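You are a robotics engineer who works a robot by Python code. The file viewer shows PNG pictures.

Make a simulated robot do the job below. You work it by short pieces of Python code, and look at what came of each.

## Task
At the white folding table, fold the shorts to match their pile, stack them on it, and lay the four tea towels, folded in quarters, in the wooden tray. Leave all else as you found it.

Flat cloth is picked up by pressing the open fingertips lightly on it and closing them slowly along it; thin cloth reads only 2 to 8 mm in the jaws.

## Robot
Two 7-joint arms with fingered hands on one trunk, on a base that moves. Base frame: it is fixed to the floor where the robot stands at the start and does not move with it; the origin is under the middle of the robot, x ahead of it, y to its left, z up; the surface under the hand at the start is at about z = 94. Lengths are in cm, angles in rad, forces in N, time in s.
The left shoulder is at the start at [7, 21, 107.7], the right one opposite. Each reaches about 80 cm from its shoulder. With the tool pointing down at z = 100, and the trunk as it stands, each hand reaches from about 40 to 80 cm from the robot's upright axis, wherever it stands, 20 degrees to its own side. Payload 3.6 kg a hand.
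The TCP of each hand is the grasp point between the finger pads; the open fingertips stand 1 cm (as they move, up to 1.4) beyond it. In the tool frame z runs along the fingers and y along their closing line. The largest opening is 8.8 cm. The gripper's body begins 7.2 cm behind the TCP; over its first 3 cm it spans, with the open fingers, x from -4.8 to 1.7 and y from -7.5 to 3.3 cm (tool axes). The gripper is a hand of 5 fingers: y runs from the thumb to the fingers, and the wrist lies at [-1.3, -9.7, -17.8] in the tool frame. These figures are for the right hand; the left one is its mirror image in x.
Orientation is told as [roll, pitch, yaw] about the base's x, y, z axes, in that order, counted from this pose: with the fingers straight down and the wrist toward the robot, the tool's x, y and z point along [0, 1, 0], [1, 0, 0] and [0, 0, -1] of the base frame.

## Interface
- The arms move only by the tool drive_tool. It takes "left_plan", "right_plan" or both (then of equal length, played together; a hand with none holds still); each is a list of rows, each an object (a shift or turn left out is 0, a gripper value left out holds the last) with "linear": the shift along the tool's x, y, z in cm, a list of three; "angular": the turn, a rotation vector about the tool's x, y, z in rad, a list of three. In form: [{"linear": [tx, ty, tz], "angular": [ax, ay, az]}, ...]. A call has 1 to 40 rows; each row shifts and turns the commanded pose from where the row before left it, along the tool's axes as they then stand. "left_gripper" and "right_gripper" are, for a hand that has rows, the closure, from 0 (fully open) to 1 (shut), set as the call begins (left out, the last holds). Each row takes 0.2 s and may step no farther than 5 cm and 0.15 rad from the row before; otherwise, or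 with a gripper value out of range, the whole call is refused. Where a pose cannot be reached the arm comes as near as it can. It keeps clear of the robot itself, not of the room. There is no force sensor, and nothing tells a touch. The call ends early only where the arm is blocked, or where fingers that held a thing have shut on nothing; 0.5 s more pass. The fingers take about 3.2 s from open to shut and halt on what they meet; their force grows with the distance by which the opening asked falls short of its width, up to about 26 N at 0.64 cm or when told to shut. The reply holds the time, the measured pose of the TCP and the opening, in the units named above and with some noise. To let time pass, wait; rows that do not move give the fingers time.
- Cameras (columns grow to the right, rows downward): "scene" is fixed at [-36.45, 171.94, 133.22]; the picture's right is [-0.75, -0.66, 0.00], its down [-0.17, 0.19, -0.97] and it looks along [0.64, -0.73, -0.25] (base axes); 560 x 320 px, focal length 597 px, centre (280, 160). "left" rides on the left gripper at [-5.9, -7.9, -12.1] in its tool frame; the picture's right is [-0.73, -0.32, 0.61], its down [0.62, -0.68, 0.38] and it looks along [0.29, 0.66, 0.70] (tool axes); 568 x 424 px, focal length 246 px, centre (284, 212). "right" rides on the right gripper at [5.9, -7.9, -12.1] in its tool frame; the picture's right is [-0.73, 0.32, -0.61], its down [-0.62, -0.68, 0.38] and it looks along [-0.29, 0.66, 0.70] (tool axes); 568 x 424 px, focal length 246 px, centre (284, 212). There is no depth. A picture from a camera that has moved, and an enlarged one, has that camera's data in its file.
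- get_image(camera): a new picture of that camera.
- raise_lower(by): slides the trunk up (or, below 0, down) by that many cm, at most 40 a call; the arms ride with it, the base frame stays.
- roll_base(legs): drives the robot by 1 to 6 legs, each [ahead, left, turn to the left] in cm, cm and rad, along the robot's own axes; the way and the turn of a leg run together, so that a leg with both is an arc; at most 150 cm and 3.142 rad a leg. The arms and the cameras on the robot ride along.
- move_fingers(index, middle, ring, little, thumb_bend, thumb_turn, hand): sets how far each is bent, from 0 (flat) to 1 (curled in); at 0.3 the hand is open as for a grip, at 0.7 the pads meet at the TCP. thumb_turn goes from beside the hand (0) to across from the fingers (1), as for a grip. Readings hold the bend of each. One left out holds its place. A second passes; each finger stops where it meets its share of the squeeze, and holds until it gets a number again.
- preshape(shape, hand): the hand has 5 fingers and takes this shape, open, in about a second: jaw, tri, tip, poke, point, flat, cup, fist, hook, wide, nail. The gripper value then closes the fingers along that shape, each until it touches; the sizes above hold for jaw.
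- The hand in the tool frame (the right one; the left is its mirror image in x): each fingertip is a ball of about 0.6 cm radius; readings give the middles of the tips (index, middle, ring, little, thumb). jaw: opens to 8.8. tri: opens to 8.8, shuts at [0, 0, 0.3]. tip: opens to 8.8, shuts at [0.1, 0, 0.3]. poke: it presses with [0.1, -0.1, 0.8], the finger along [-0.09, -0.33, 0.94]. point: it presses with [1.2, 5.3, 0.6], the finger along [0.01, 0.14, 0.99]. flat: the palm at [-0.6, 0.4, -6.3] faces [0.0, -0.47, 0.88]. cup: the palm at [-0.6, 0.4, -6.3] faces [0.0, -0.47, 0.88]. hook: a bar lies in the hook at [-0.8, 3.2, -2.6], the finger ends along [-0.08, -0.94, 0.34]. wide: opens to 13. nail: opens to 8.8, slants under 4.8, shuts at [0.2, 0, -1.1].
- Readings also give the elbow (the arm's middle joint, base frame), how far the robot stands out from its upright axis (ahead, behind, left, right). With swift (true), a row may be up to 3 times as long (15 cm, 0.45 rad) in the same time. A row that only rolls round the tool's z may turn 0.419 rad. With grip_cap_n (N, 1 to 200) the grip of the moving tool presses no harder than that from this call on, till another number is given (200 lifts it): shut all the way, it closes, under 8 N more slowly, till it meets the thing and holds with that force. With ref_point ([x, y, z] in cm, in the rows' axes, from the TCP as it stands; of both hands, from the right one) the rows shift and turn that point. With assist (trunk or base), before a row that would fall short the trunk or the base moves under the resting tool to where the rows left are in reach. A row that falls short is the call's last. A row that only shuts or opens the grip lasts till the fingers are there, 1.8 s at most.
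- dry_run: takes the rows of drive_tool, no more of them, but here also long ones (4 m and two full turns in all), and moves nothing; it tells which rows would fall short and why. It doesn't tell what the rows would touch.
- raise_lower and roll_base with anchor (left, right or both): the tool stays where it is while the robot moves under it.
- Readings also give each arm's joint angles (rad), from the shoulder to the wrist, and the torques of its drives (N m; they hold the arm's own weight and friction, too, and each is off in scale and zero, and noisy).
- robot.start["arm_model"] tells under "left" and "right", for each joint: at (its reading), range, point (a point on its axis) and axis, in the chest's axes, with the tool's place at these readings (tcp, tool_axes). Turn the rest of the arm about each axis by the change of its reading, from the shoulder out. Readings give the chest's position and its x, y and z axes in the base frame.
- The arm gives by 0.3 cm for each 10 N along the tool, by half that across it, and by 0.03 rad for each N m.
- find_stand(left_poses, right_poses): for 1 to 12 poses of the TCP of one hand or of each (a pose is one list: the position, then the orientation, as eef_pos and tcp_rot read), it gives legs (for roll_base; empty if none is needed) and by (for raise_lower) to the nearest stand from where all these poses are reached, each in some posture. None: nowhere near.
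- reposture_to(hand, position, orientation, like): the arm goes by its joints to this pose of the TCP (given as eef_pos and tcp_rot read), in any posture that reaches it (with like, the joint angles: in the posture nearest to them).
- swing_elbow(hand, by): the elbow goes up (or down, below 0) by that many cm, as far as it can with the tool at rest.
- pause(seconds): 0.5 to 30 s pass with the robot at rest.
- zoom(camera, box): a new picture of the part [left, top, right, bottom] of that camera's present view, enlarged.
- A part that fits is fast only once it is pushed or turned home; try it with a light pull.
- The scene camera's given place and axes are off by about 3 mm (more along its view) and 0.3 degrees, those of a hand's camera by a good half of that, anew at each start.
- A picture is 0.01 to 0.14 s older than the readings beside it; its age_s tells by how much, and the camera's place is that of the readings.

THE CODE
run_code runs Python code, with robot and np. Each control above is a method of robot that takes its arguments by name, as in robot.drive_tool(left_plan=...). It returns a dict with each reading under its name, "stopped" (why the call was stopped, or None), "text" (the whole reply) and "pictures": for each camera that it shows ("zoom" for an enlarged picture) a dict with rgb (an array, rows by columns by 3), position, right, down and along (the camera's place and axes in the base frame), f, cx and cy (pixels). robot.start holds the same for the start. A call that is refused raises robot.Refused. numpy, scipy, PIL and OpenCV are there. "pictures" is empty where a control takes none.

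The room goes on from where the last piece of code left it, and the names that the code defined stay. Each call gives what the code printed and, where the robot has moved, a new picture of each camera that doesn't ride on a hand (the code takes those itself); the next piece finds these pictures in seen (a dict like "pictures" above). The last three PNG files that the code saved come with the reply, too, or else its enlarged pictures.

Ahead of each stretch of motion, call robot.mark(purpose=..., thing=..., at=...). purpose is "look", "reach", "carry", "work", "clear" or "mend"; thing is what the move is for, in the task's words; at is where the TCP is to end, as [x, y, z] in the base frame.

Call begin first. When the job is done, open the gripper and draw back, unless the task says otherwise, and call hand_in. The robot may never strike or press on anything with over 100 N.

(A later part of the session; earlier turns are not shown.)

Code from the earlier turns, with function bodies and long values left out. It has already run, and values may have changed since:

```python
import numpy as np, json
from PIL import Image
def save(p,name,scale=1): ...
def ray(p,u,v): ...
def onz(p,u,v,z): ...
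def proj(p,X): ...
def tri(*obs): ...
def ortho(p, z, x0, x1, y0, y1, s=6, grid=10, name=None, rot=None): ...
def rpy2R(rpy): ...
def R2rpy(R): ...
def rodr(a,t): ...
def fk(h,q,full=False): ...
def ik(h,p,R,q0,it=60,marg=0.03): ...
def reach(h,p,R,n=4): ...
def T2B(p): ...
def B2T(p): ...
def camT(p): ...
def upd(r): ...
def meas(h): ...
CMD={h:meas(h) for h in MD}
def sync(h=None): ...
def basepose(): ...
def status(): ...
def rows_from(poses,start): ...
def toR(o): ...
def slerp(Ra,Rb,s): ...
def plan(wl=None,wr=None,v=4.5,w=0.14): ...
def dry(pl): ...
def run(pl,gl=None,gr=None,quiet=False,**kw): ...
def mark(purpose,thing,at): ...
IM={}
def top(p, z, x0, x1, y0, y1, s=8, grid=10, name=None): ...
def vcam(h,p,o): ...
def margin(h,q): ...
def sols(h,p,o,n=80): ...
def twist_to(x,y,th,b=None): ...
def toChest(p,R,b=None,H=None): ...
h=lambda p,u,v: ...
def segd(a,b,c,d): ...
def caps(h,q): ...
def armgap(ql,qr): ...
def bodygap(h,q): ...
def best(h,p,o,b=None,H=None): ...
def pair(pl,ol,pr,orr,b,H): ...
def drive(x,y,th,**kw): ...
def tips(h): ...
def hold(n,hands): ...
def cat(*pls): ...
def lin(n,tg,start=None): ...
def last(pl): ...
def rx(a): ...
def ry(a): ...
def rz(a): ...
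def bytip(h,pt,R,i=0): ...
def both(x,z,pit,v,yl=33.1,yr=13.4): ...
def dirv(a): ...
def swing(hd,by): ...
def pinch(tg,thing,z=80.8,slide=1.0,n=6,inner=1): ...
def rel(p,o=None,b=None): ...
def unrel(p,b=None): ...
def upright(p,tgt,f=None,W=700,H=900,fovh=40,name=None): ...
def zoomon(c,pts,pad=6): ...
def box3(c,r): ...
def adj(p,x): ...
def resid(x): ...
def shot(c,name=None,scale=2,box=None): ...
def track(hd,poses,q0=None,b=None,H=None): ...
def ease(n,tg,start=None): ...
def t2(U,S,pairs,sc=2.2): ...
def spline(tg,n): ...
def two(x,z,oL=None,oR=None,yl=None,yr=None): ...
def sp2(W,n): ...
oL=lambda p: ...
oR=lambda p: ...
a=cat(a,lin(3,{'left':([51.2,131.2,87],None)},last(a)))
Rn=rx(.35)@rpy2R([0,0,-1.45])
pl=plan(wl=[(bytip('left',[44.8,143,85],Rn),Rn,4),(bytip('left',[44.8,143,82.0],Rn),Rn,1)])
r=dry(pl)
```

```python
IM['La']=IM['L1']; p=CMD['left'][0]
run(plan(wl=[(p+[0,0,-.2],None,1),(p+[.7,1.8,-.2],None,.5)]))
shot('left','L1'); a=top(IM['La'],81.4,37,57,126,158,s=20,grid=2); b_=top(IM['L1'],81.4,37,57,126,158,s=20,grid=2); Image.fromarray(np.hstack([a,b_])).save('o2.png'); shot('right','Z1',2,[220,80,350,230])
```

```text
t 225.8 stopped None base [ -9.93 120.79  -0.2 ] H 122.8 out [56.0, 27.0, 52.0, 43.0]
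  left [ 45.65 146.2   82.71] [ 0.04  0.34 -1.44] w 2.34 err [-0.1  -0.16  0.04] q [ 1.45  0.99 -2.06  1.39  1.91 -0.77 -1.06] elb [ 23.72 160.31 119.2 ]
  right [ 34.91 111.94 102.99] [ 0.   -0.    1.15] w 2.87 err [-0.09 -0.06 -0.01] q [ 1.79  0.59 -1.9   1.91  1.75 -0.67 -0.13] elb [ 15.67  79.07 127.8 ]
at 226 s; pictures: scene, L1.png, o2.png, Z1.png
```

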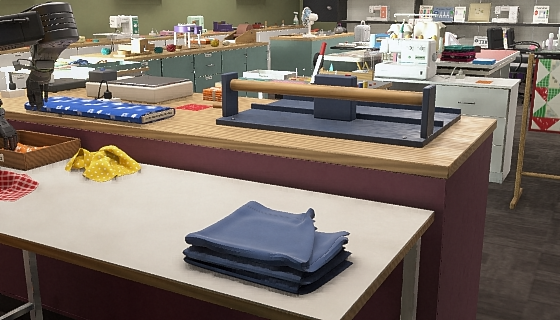

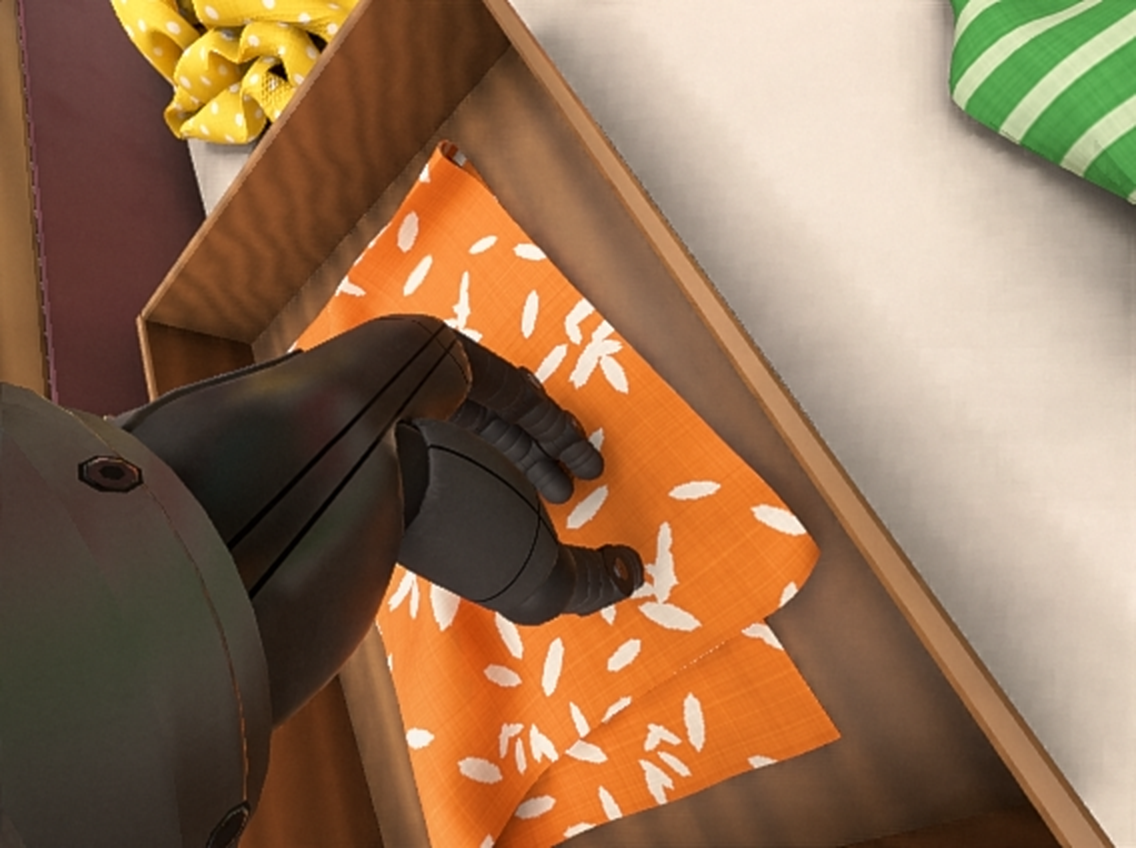

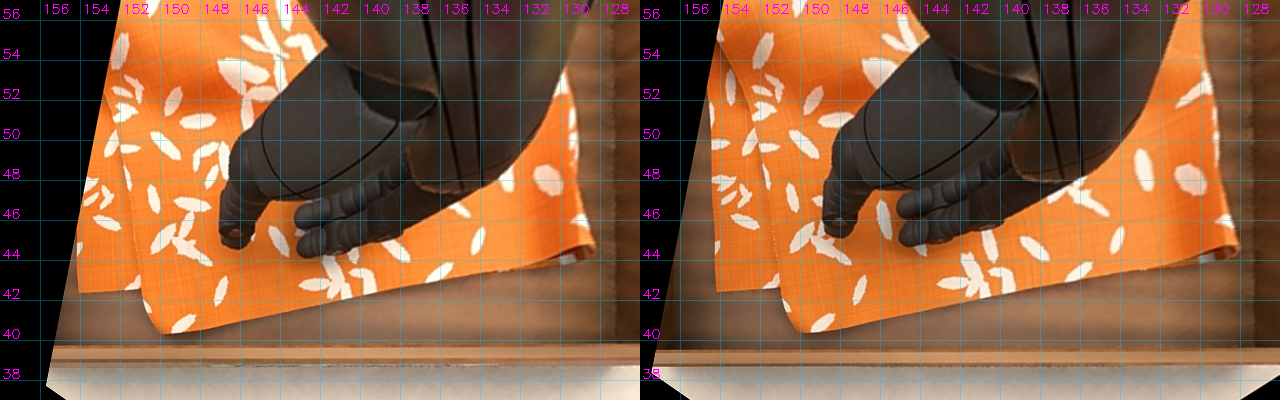

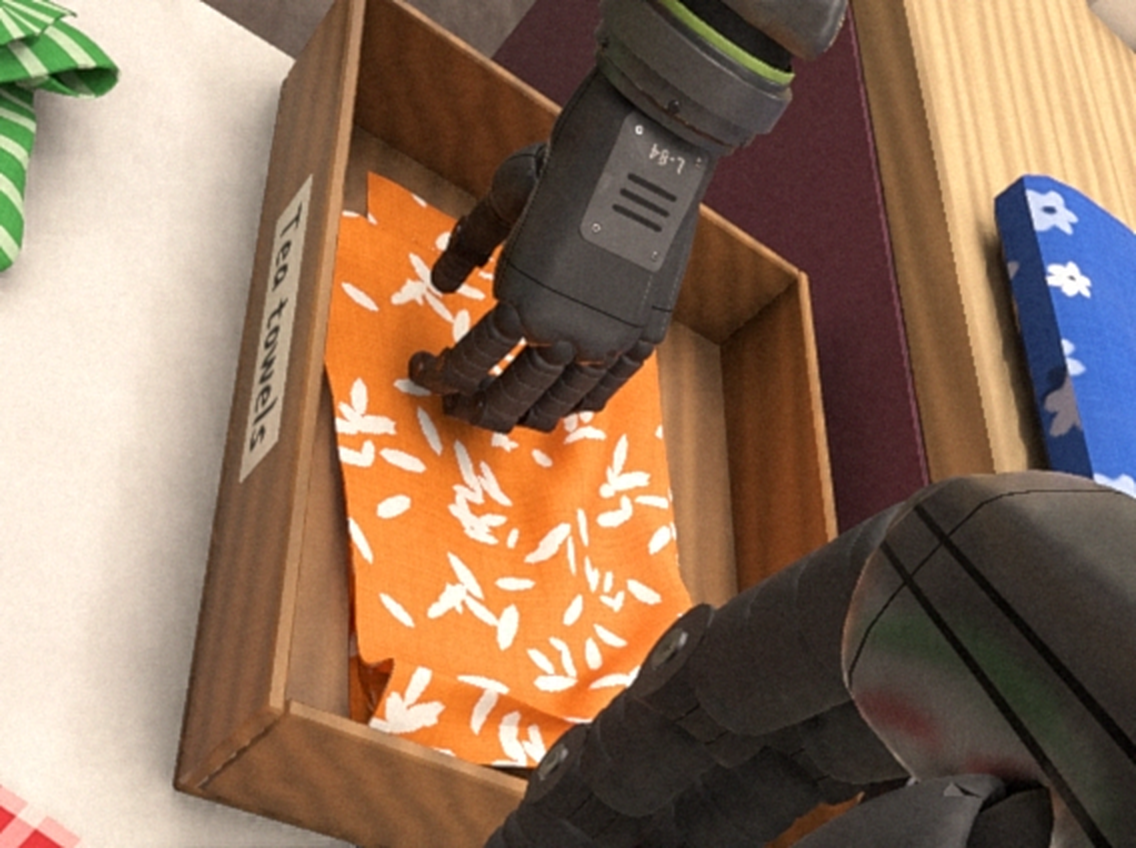

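```python
IM['La']=IM['L1']; p=CMD['left'][0]
run(plan(wl=[(p+[0,0,-.27],None,1),(p+[.7,1.7,-.27],None,.5)]))
shot('left','L1'); a=top(IM['La'],81.1,37,57,126,158,s=20,grid=2); b_=top(IM['L1'],81.1,37,57,126,158,s=20,grid=2); Image.fromarray(np.hstack([a,b_])).save('o2.png'); shot('right','Z1',2,[220,80,350,230])
```

```text
t 227.3 stopped None base [ -9.93 120.79  -0.2 ] H 122.78 out [56.0, 27.0, 52.0, 43.0]
  left [ 46.38 147.9   82.49] [ 0.04  0.34 -1.44] w 2.34 err [-0.07 -0.17  0.09] q [ 1.45  0.99 -2.08  1.32  1.98 -0.78 -1.16] elb [ 23.72 160.31 119.1 ]
  right [ 34.91 111.94 102.99] [ 0.   -0.    1.15] w 2.87 err [-0.09 -0.06 -0.01] q [ 1.79  0.59 -1.9   1.91  1.76 -0.67 -0.13] elb [ 15.67  79.07 127.8 ]
at 227 s; pictures: scene, L1.png, o2.png, Z1.png
```

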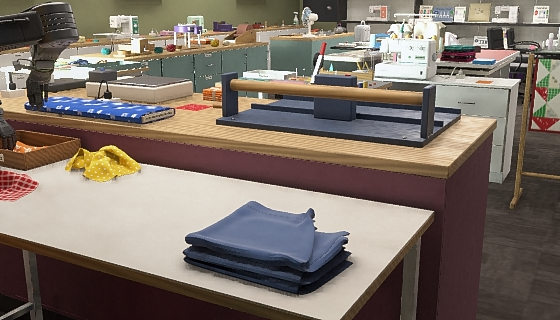

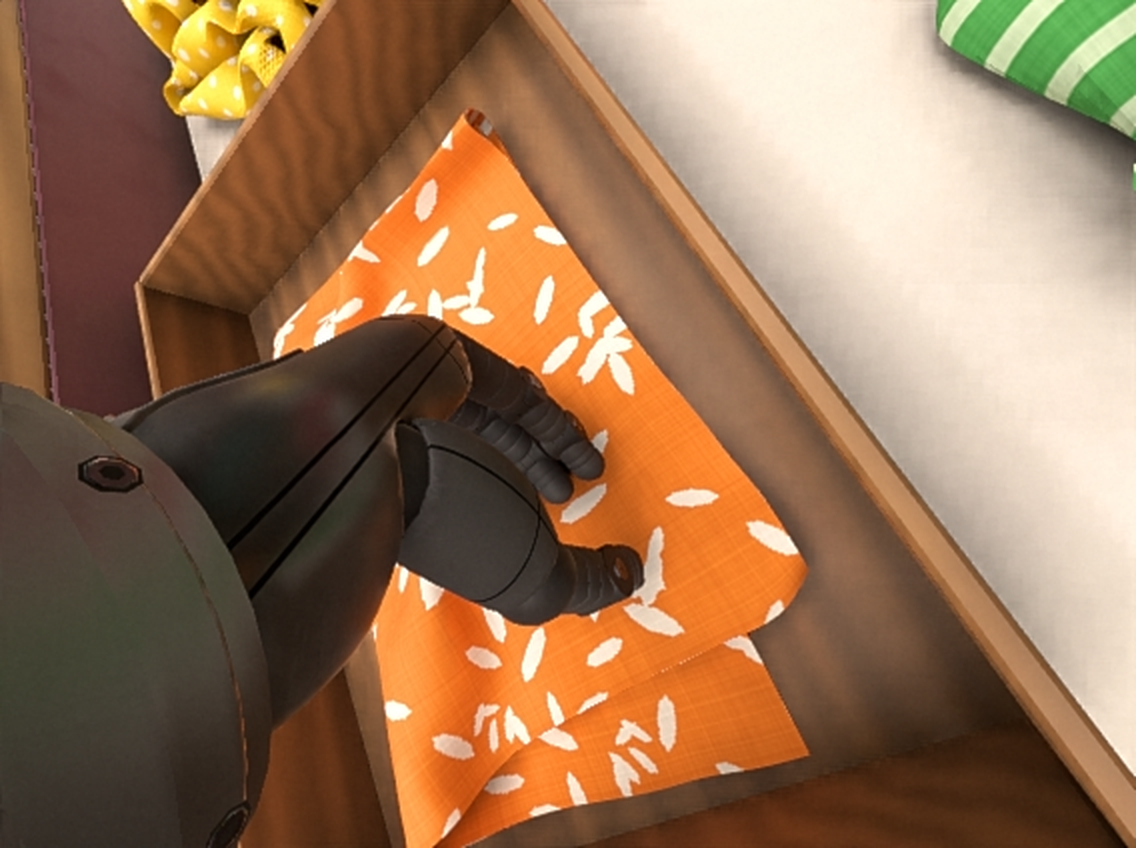

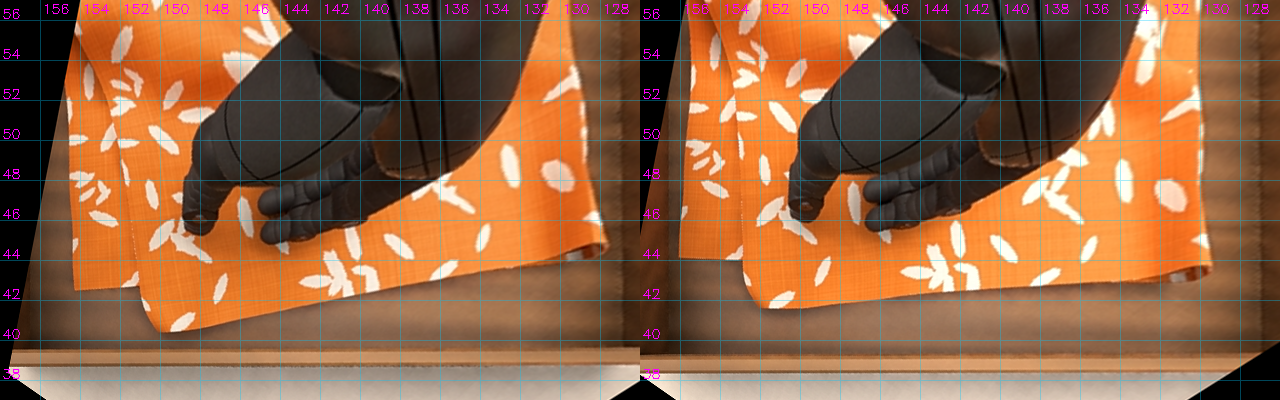

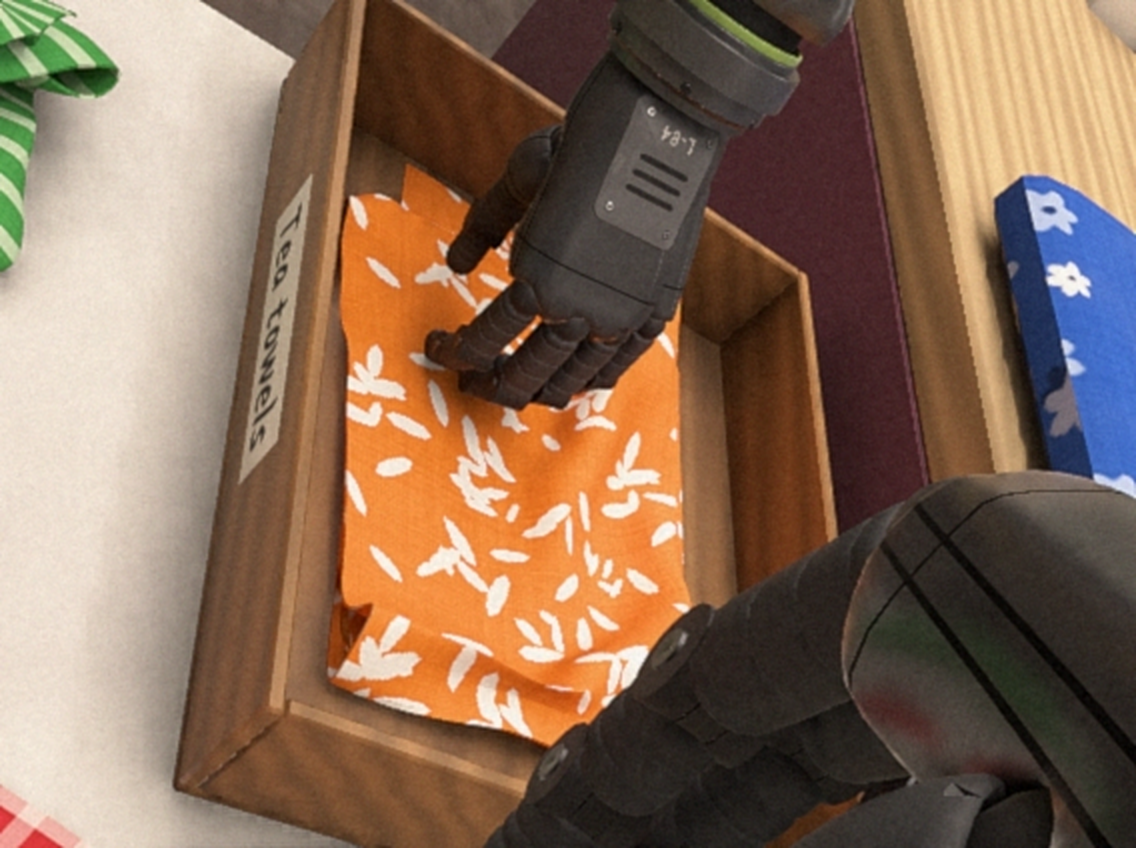

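```python
import time
status()
shot('right','Rg2',2)
shot('scene','Sg2',2.2)
```

```text
t 227.3 stopped None base [ -9.93 120.79  -0.2 ] H 122.78 out [56.0, 27.0, 52.0, 43.0]
  left [ 46.38 147.9   82.49] [ 0.04  0.34 -1.44] w 2.34 err [-0.07 -0.17  0.09] q [ 1.45  0.99 -2.08  1.32  1.98 -0.78 -1.16] elb [ 23.72 160.31 119.1 ]
  right [ 34.91 111.94 102.99] [ 0.   -0.    1.15] w 2.87 err [-0.09 -0.06 -0.01] q [ 1.79  0.59 -1.9   1.91  1.76 -0.67 -0.13] elb [ 15.67  79.07 127.8 ]
at 227 s; pictures: Rg2.png, Sg2.png
```

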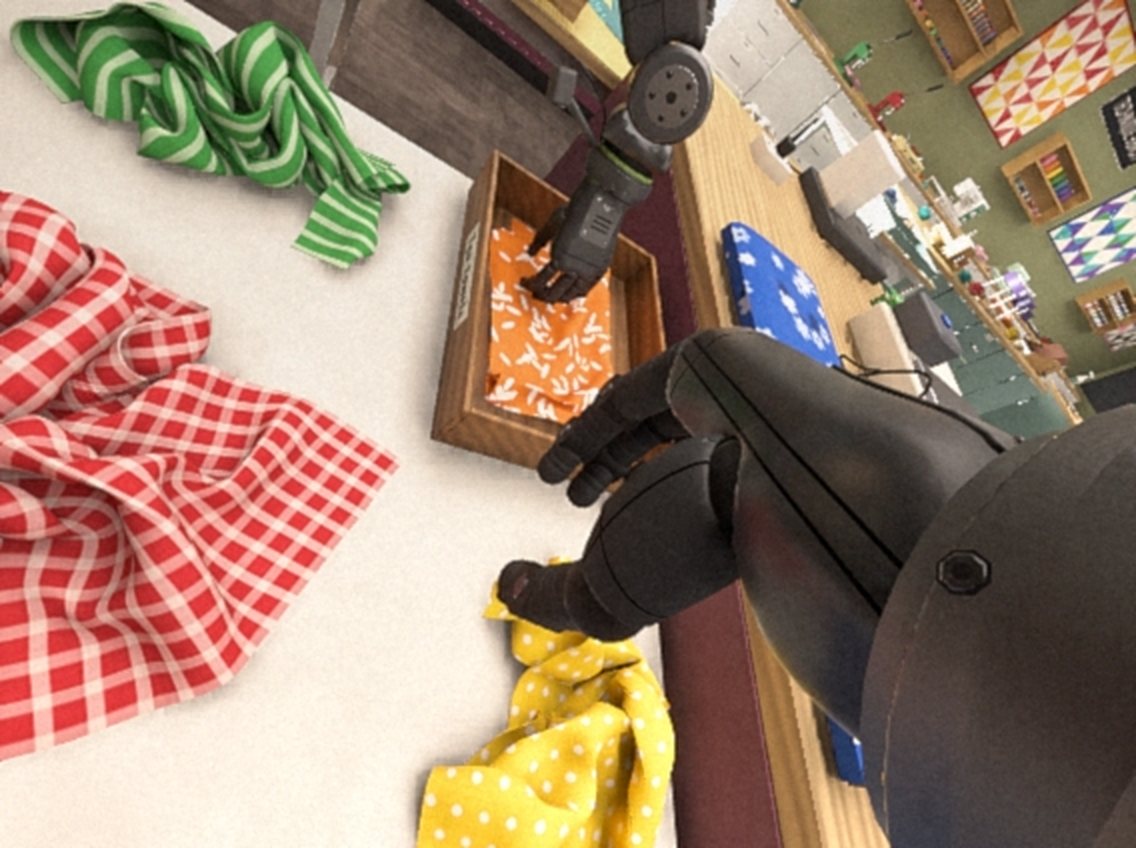

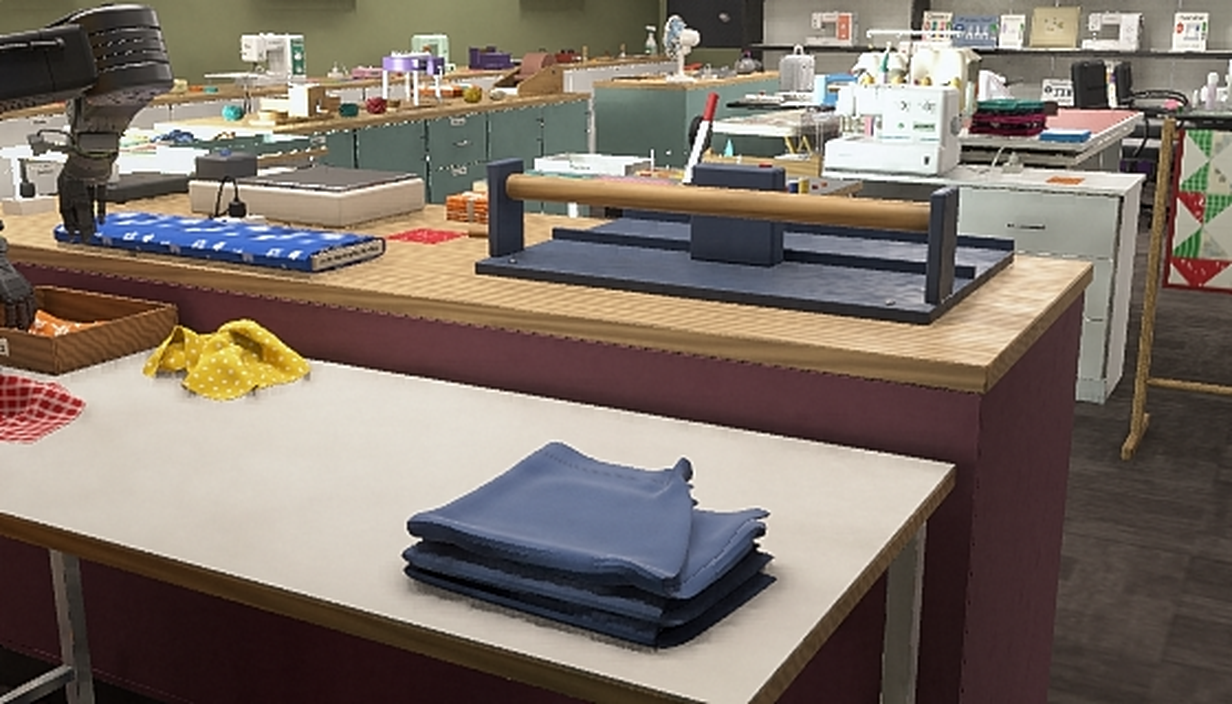

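```python
top(IM['Rg2'],80.3,0,64,88,162,s=12,name='T1')
shot('left','Lg2',2)
print(sorted(IM.keys()))
```

```text
['L0', 'L1', 'L2', 'La', 'Lb', 'Lc', 'Ld', 'Le', 'Lg', 'Lg2', 'R1', 'R2', 'Ra', 'Rb', 'Rc', 'Rd', 'Re', 'Rg', 'Rg2', 'S0', 'S1', 'S2', 'S3', 'Sg2', 'U1', 'U2', 'Z1', 'ZL', 'ZR']
at 227 s; pictures: T1.png, Lg2.png
```

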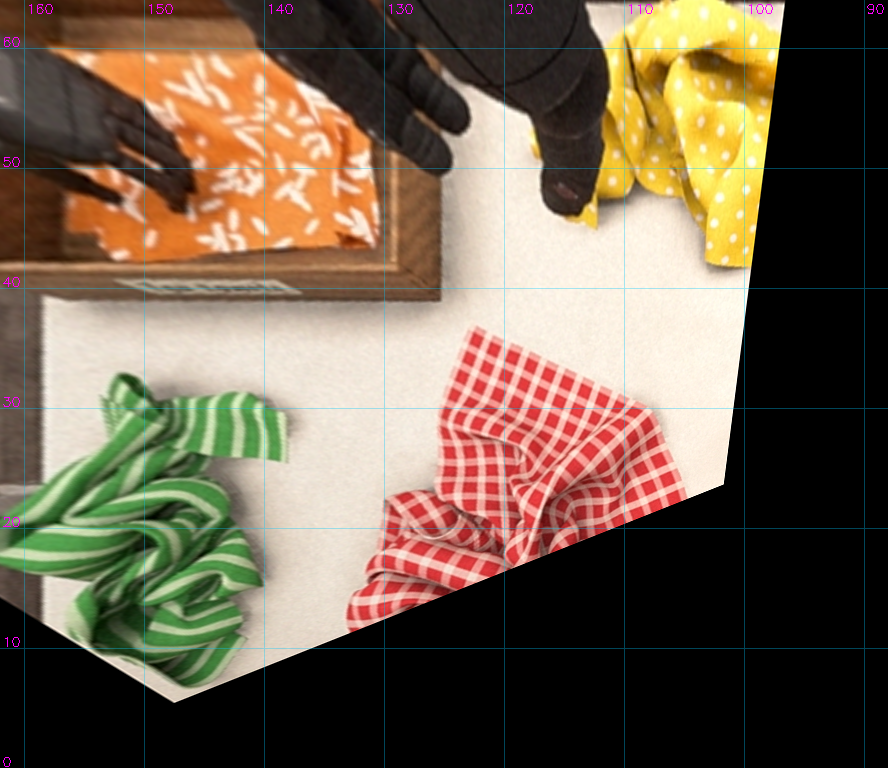

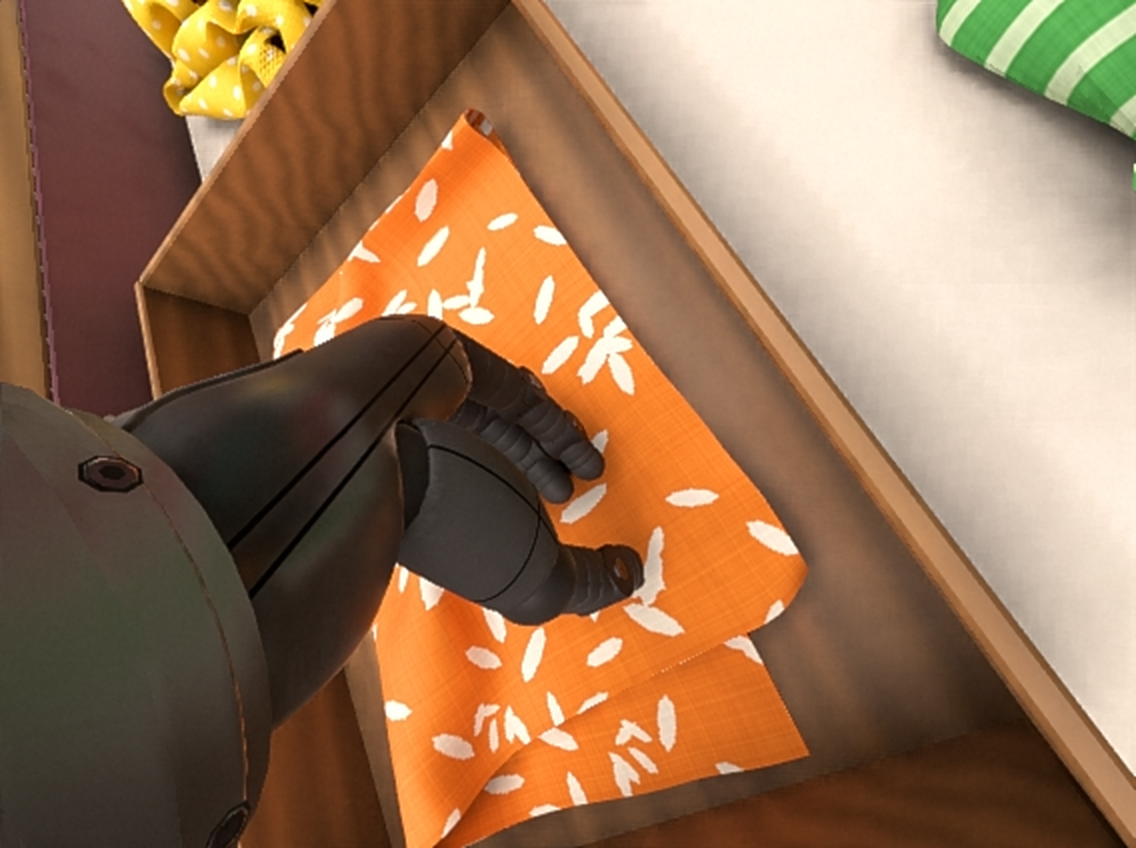

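```python
p=shot('right','ZR',1,box=[0,0,220,165])
top(p,80.2,4,38,130,162,s=28,grid=5,name='T1')
top(IM['Lg'],80.2,4,38,130,162,s=28,grid=5,name='T2')
```

```text
at 227 s; pictures: ZR.png, T1.png, T2.png
```

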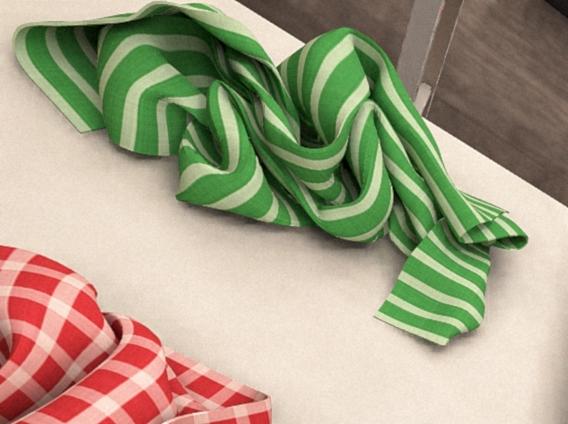

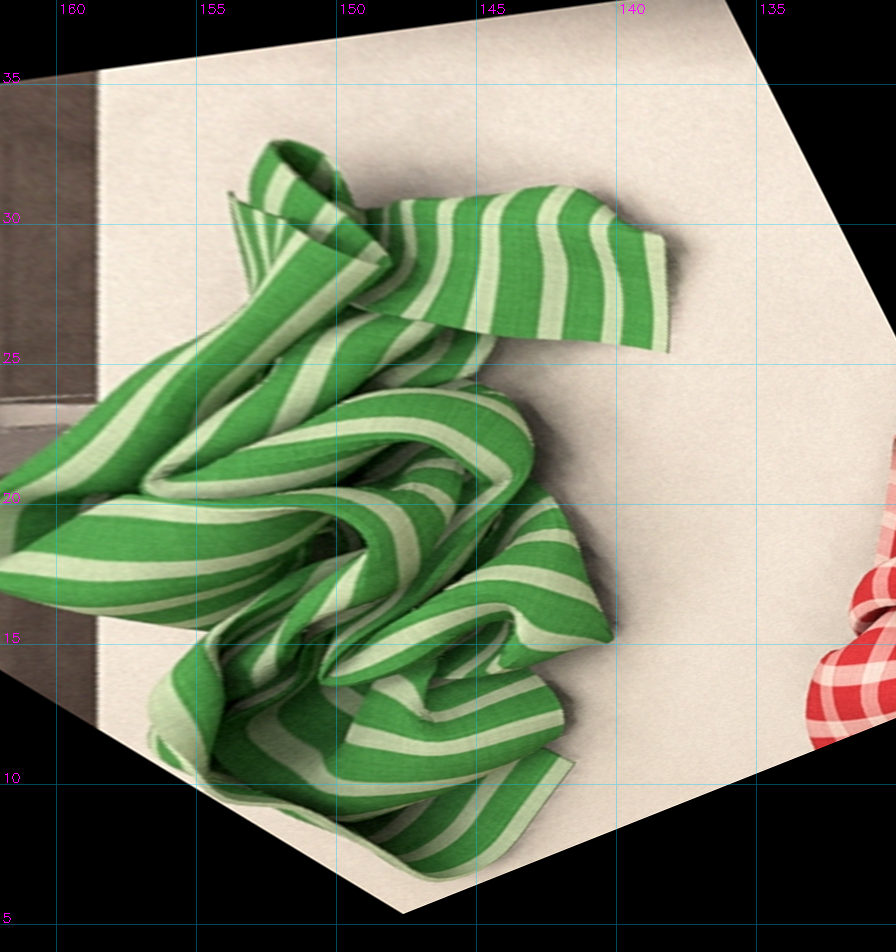

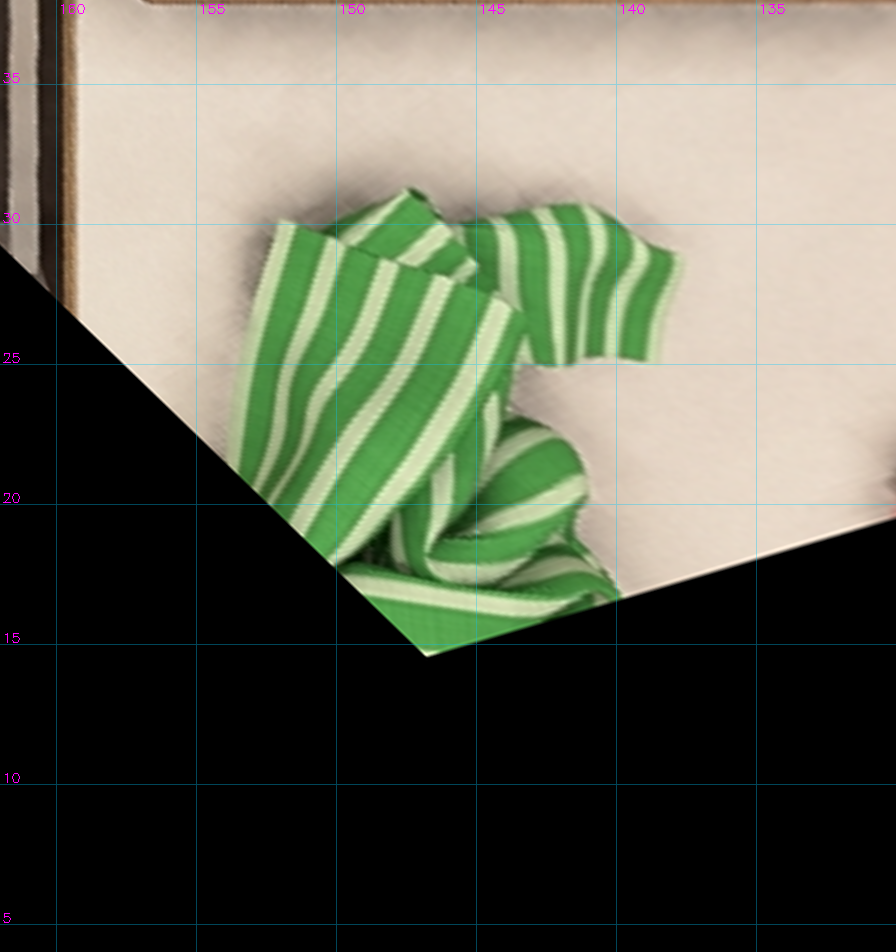

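```python
p=shot('right','ZR',1,box=[225,90,345,220])
top(p,81.0,36,64,124,160,s=26,grid=2,name='T1')
top(IM['Lg2'],81.0,36,64,124,160,s=26,grid=2,name='T2')
print(tips('left').round(2))
```

```text
[[ 46.13 146.33  81.62]
 [ 47.61 146.38  81.51]
 [ 48.9  146.5   81.99]
 [ 50.23 146.06  82.83]
 [ 46.1  149.78  82.87]]
at 227 s; pictures: ZR.png, T1.png, T2.png
```

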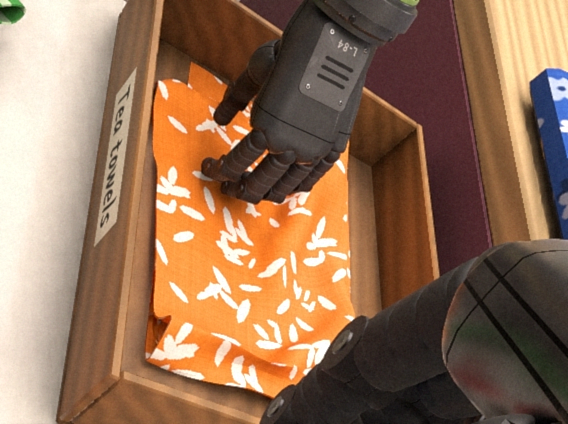

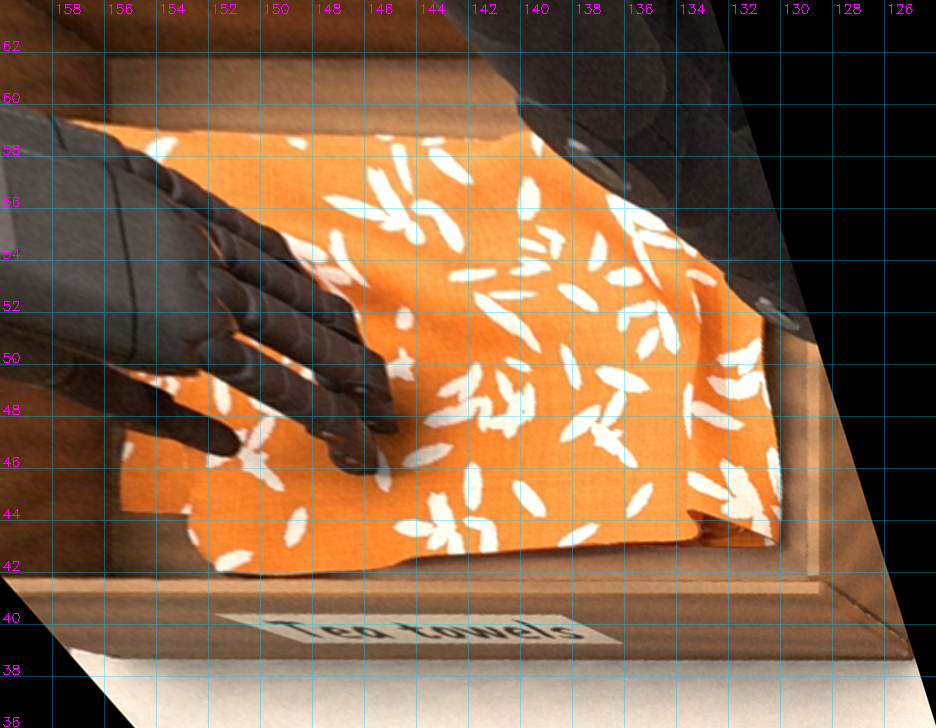

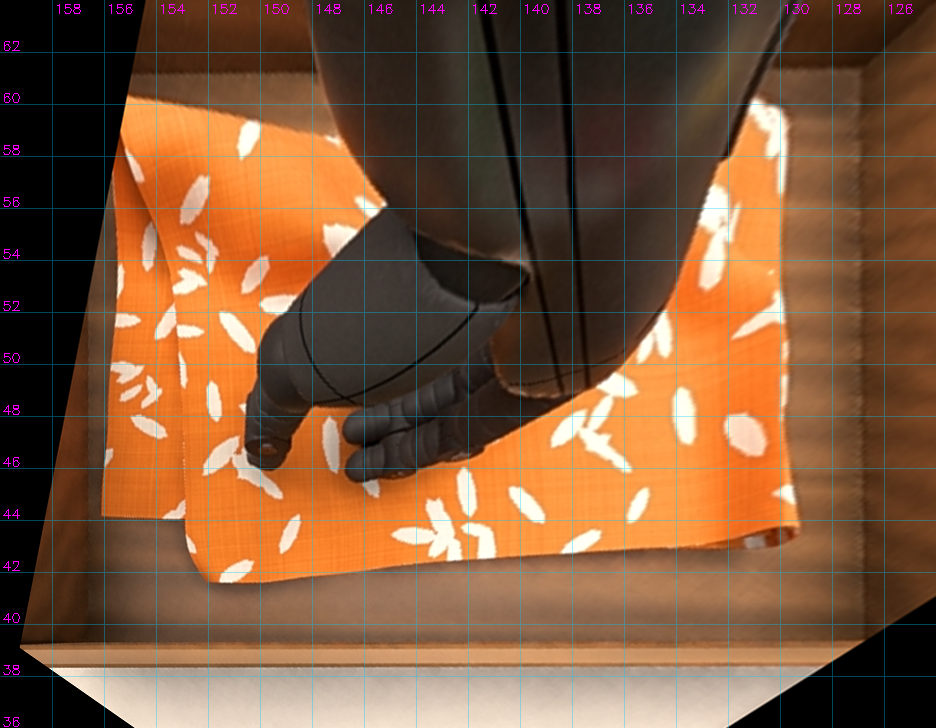

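```python
Rf=ry(-.04)@rpy2R([0,0,-1.46])
print(Rf.round(2))
mark('mend','tea towel',[42.7,147.8,81.4])
pl=plan(wl=[([45.5,147.9,83.6],rx(.22)@Rf,2),([42.7,147.8,83.0],Rf,2),([42.7,147.8,81.4],Rf,.6)])
r=dry(pl)
if 'short' not in r['text']:
    run(pl,gl=.67)
    print(tips('left').round(2))
    p=shot('left','La',2); top(p,80.8,38,54,140,160,s=40,grid=2,name='T2')
    shot('right','ZR',1,box=[225,90,345,220])
```

```text
[[ 0.99  0.11  0.04]
 [ 0.11 -0.99  0.  ]
 [ 0.04  0.   -1.  ]]
6 rows: every row is in reach
left fingertips at the last pose, as now bent (base frame): [[168.0, 86.7, 81.1], [168.3, 85.2, 81.1], [168.8, 84.1, 81.5], [169.1, 82.8, 82.6], [171.6, 87.4, 81.1]]
t 229.0 stopped None base [ -9.93 120.79  -0.2 ] H 122.79 out [52.0, 27.0, 55.0, 43.0]
  left [ 42.7  147.57  81.69] [ 0.04 -0.01 -1.46] w 2.83 err [-0.   -0.23  0.29] q [ 1.19  1.17 -1.83  1.35  2.4  -0.75 -1.65] elb [ 19.11 164.07 116.6 ]
  right [ 34.89 111.89 102.99] [ 0.   -0.    1.15] w 2.87 err [-0.11 -0.11 -0.01] q [ 1.79  0.59 -1.9   1.9   1.76 -0.67 -0.13] elb [ 15.67  79.07 127.7 ]
[[ 42.43 145.35  81.42]
 [ 43.81 145.63  81.55]
 [ 45.21 145.71  81.81]
 [ 46.5  145.74  82.9 ]
 [ 42.46 149.7   81.4 ]]
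at 229 s; pictures: scene, La.png, T2.png, ZR.png
```

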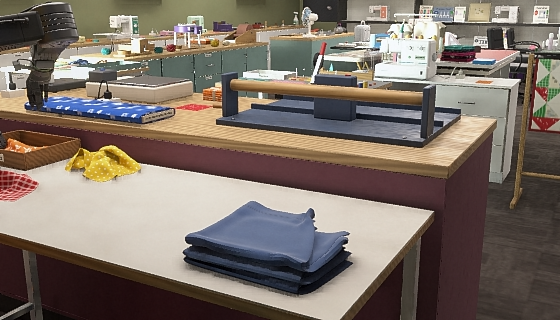

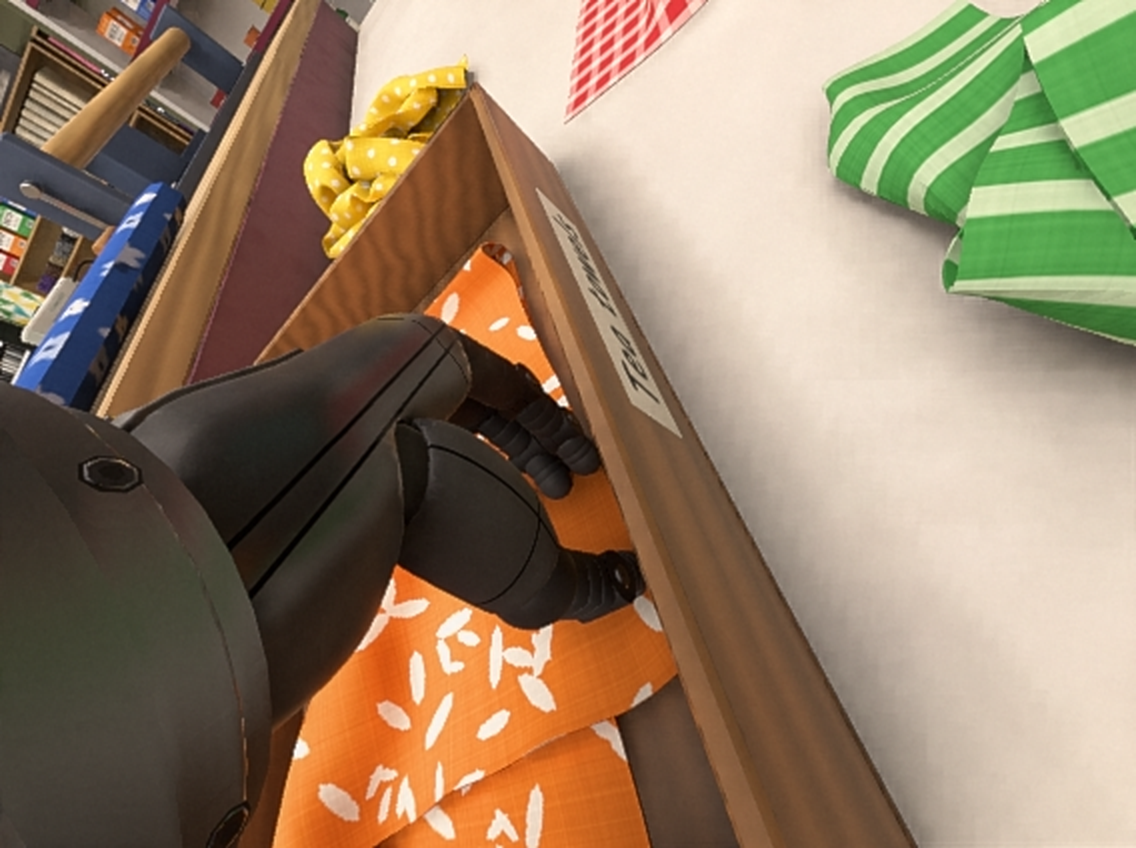

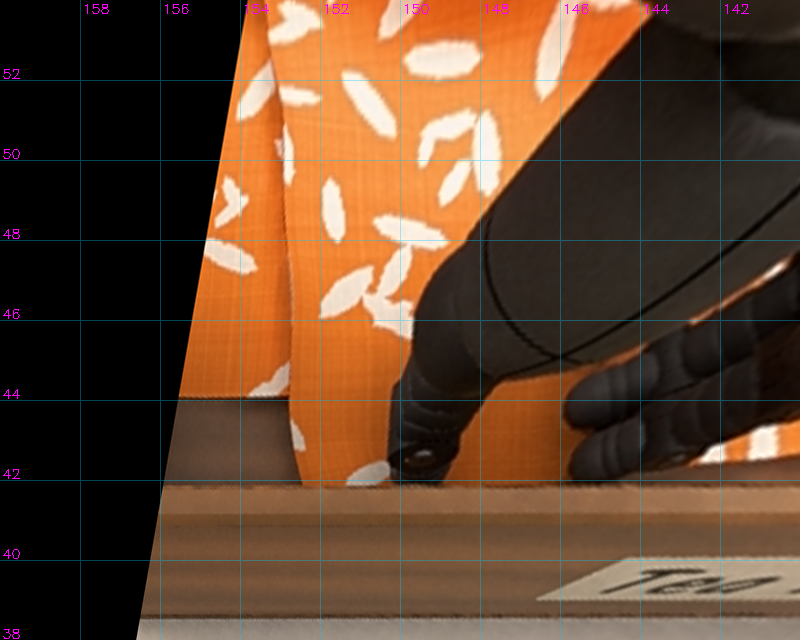

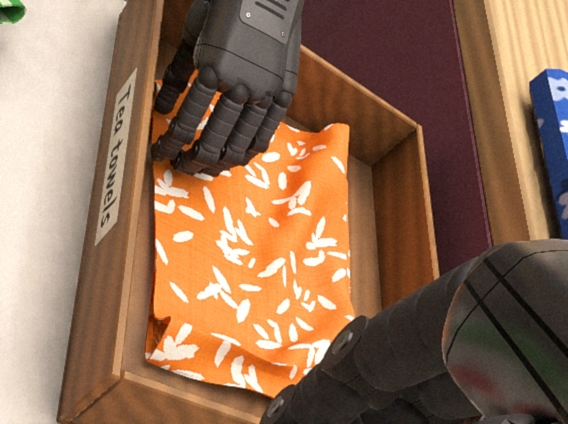

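```python
Rf2=ry(-.09)@rpy2R([0,0,-1.5])
a=lin(1,{'left':([42.65,147.8,81.55],Rf2)}); a=cat(a,lin(5,{'left':([42.6,148.8,81.55],None)},last(a))); a=cat(a,lin(2,{'left':(None,None)},last(a)))
mark('mend','tea towel',[42.9,149.6,83.6])
if run(a,gl=1,grip_cap_n=8):
    run(ease(3,{'left':([43.2,149.6,83.6],ry(-.03)@rpy2R([0,0,-1.5]))}))
    p=shot('left','La',2); top(p,81,38,62,128,160,s=26,grid=2,name='T2')
    shot('right','ZR',2,box=[225,90,345,220])
```

```text
t 230.9 stopped None base [ -9.93 120.79  -0.2 ] H 122.78 out [52.0, 27.0, 56.0, 43.0]
  left [ 42.49 148.61  81.7 ] [ 0.09 -0.01 -1.5 ] w 0.0 err [-0.11 -0.19  0.15] q [ 1.16  1.2  -1.8   1.36  2.4  -0.74 -1.73] elb [ 18.32 164.65 116.7 ]
  right [ 34.88 111.94 103.  ] [ 0.   -0.    1.15] w 2.87 err [-0.12 -0.06  0.  ] q [ 1.79  0.59 -1.9   1.9   1.76 -0.68 -0.13] elb [ 15.67  79.07 127.7 ]
t 232.0 stopped None base [ -9.93 120.79  -0.2 ] H 122.78 out [52.0, 27.0, 56.0, 43.0]
  left [ 43.15 149.47  83.62] [ 0.03 -0.   -1.5 ] w 0.0 err [-0.05 -0.13  0.02] q [ 1.21  1.19 -1.79  1.32  2.38 -0.86 -1.68] elb [ 18.71 164.56 117.3 ]
  right [ 34.92 111.94 103.  ] [ 0.   -0.    1.15] w 2.87 err [-0.08 -0.06  0.  ] q [ 1.79  0.6  -1.9   1.91  1.76 -0.67 -0.13] elb [ 15.65  78.98 127.8 ]
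at 232 s; pictures: scene, La.png, T2.png, ZR.png
```

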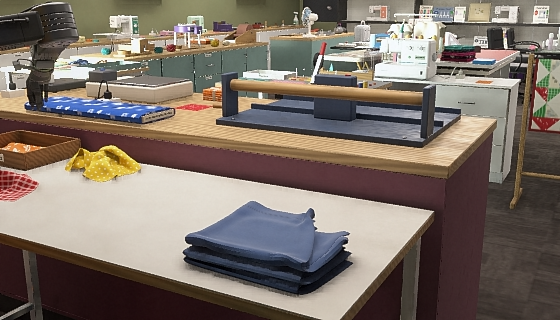

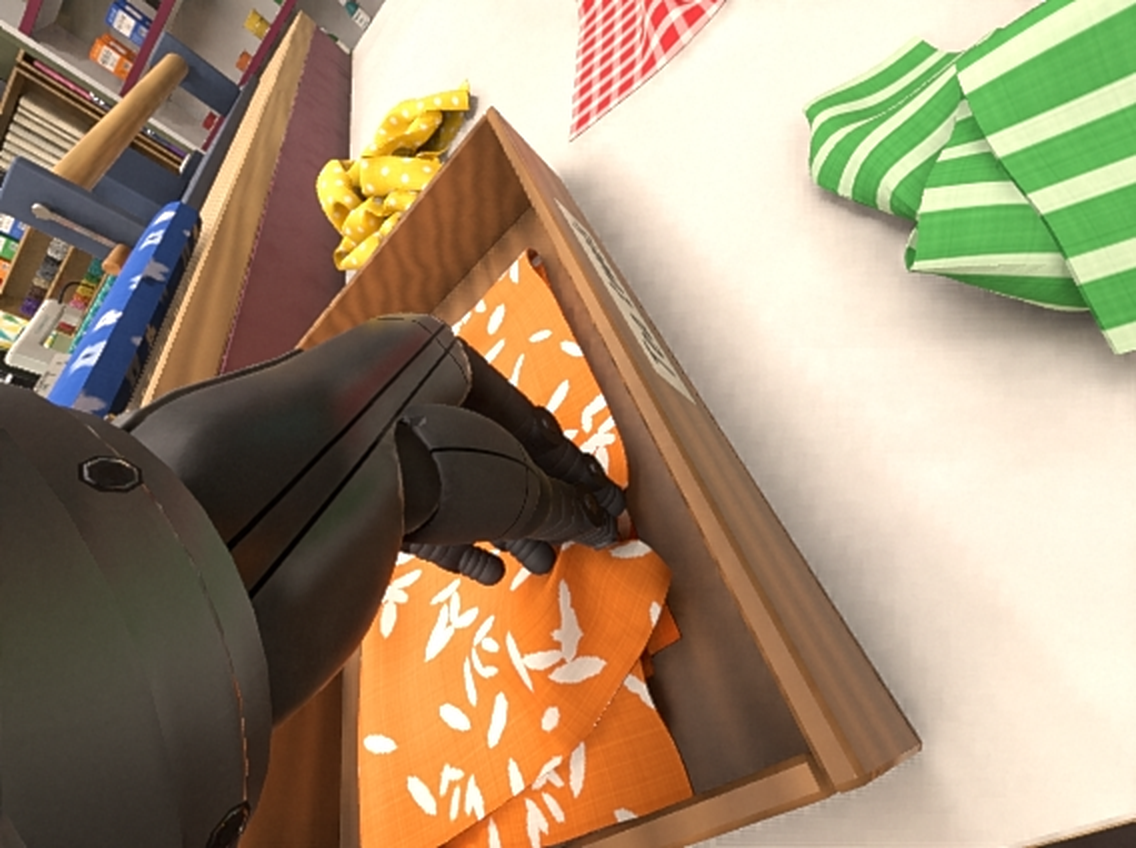

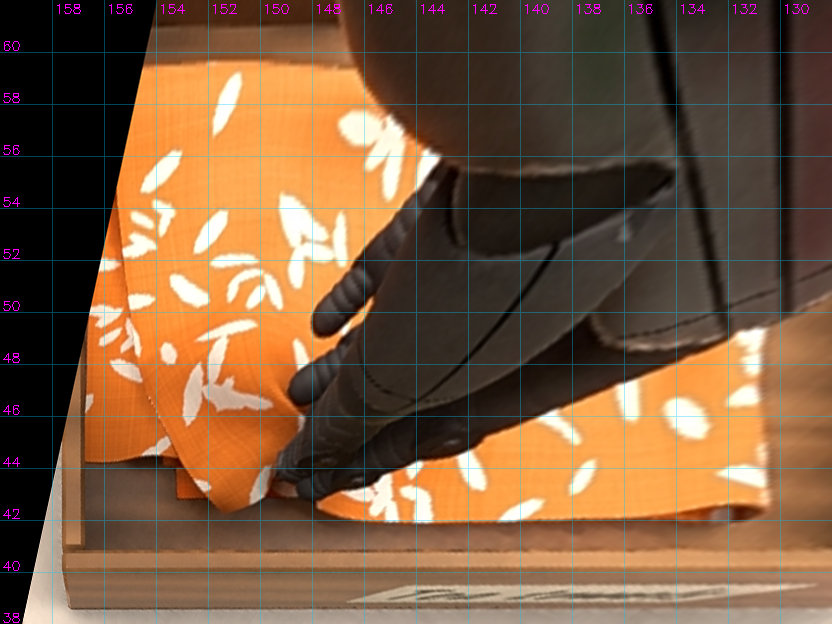

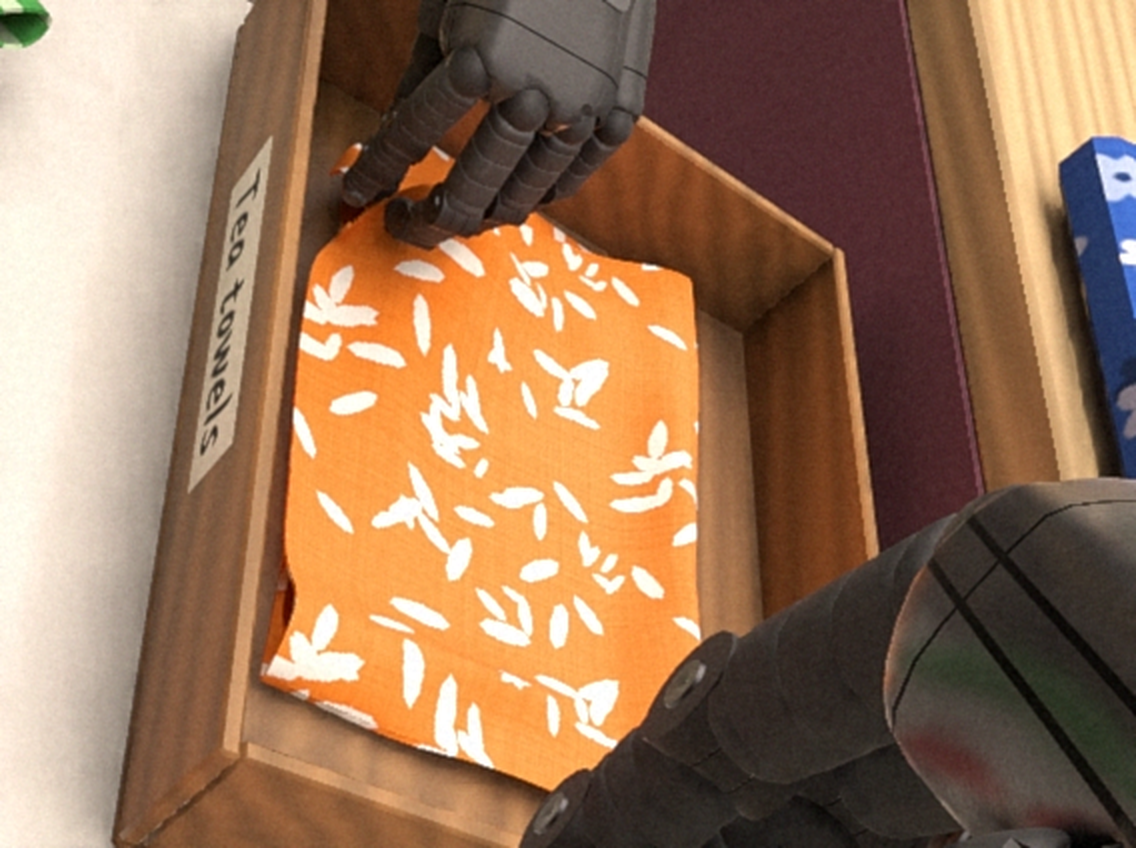

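```python
shot('left','ZL',2,box=[270,230,380,340])
shot('right','ZR',2,box=[250,105,300,155])
print(tips('left').round(2))
```

```text
[[ 42.62 149.23  83.37]
 [ 44.18 148.95  83.26]
 [ 45.46 149.81  83.63]
 [ 46.72 149.7   84.75]
 [ 43.24 149.7   83.34]]
at 232 s; pictures: ZL.png, ZR.png
```

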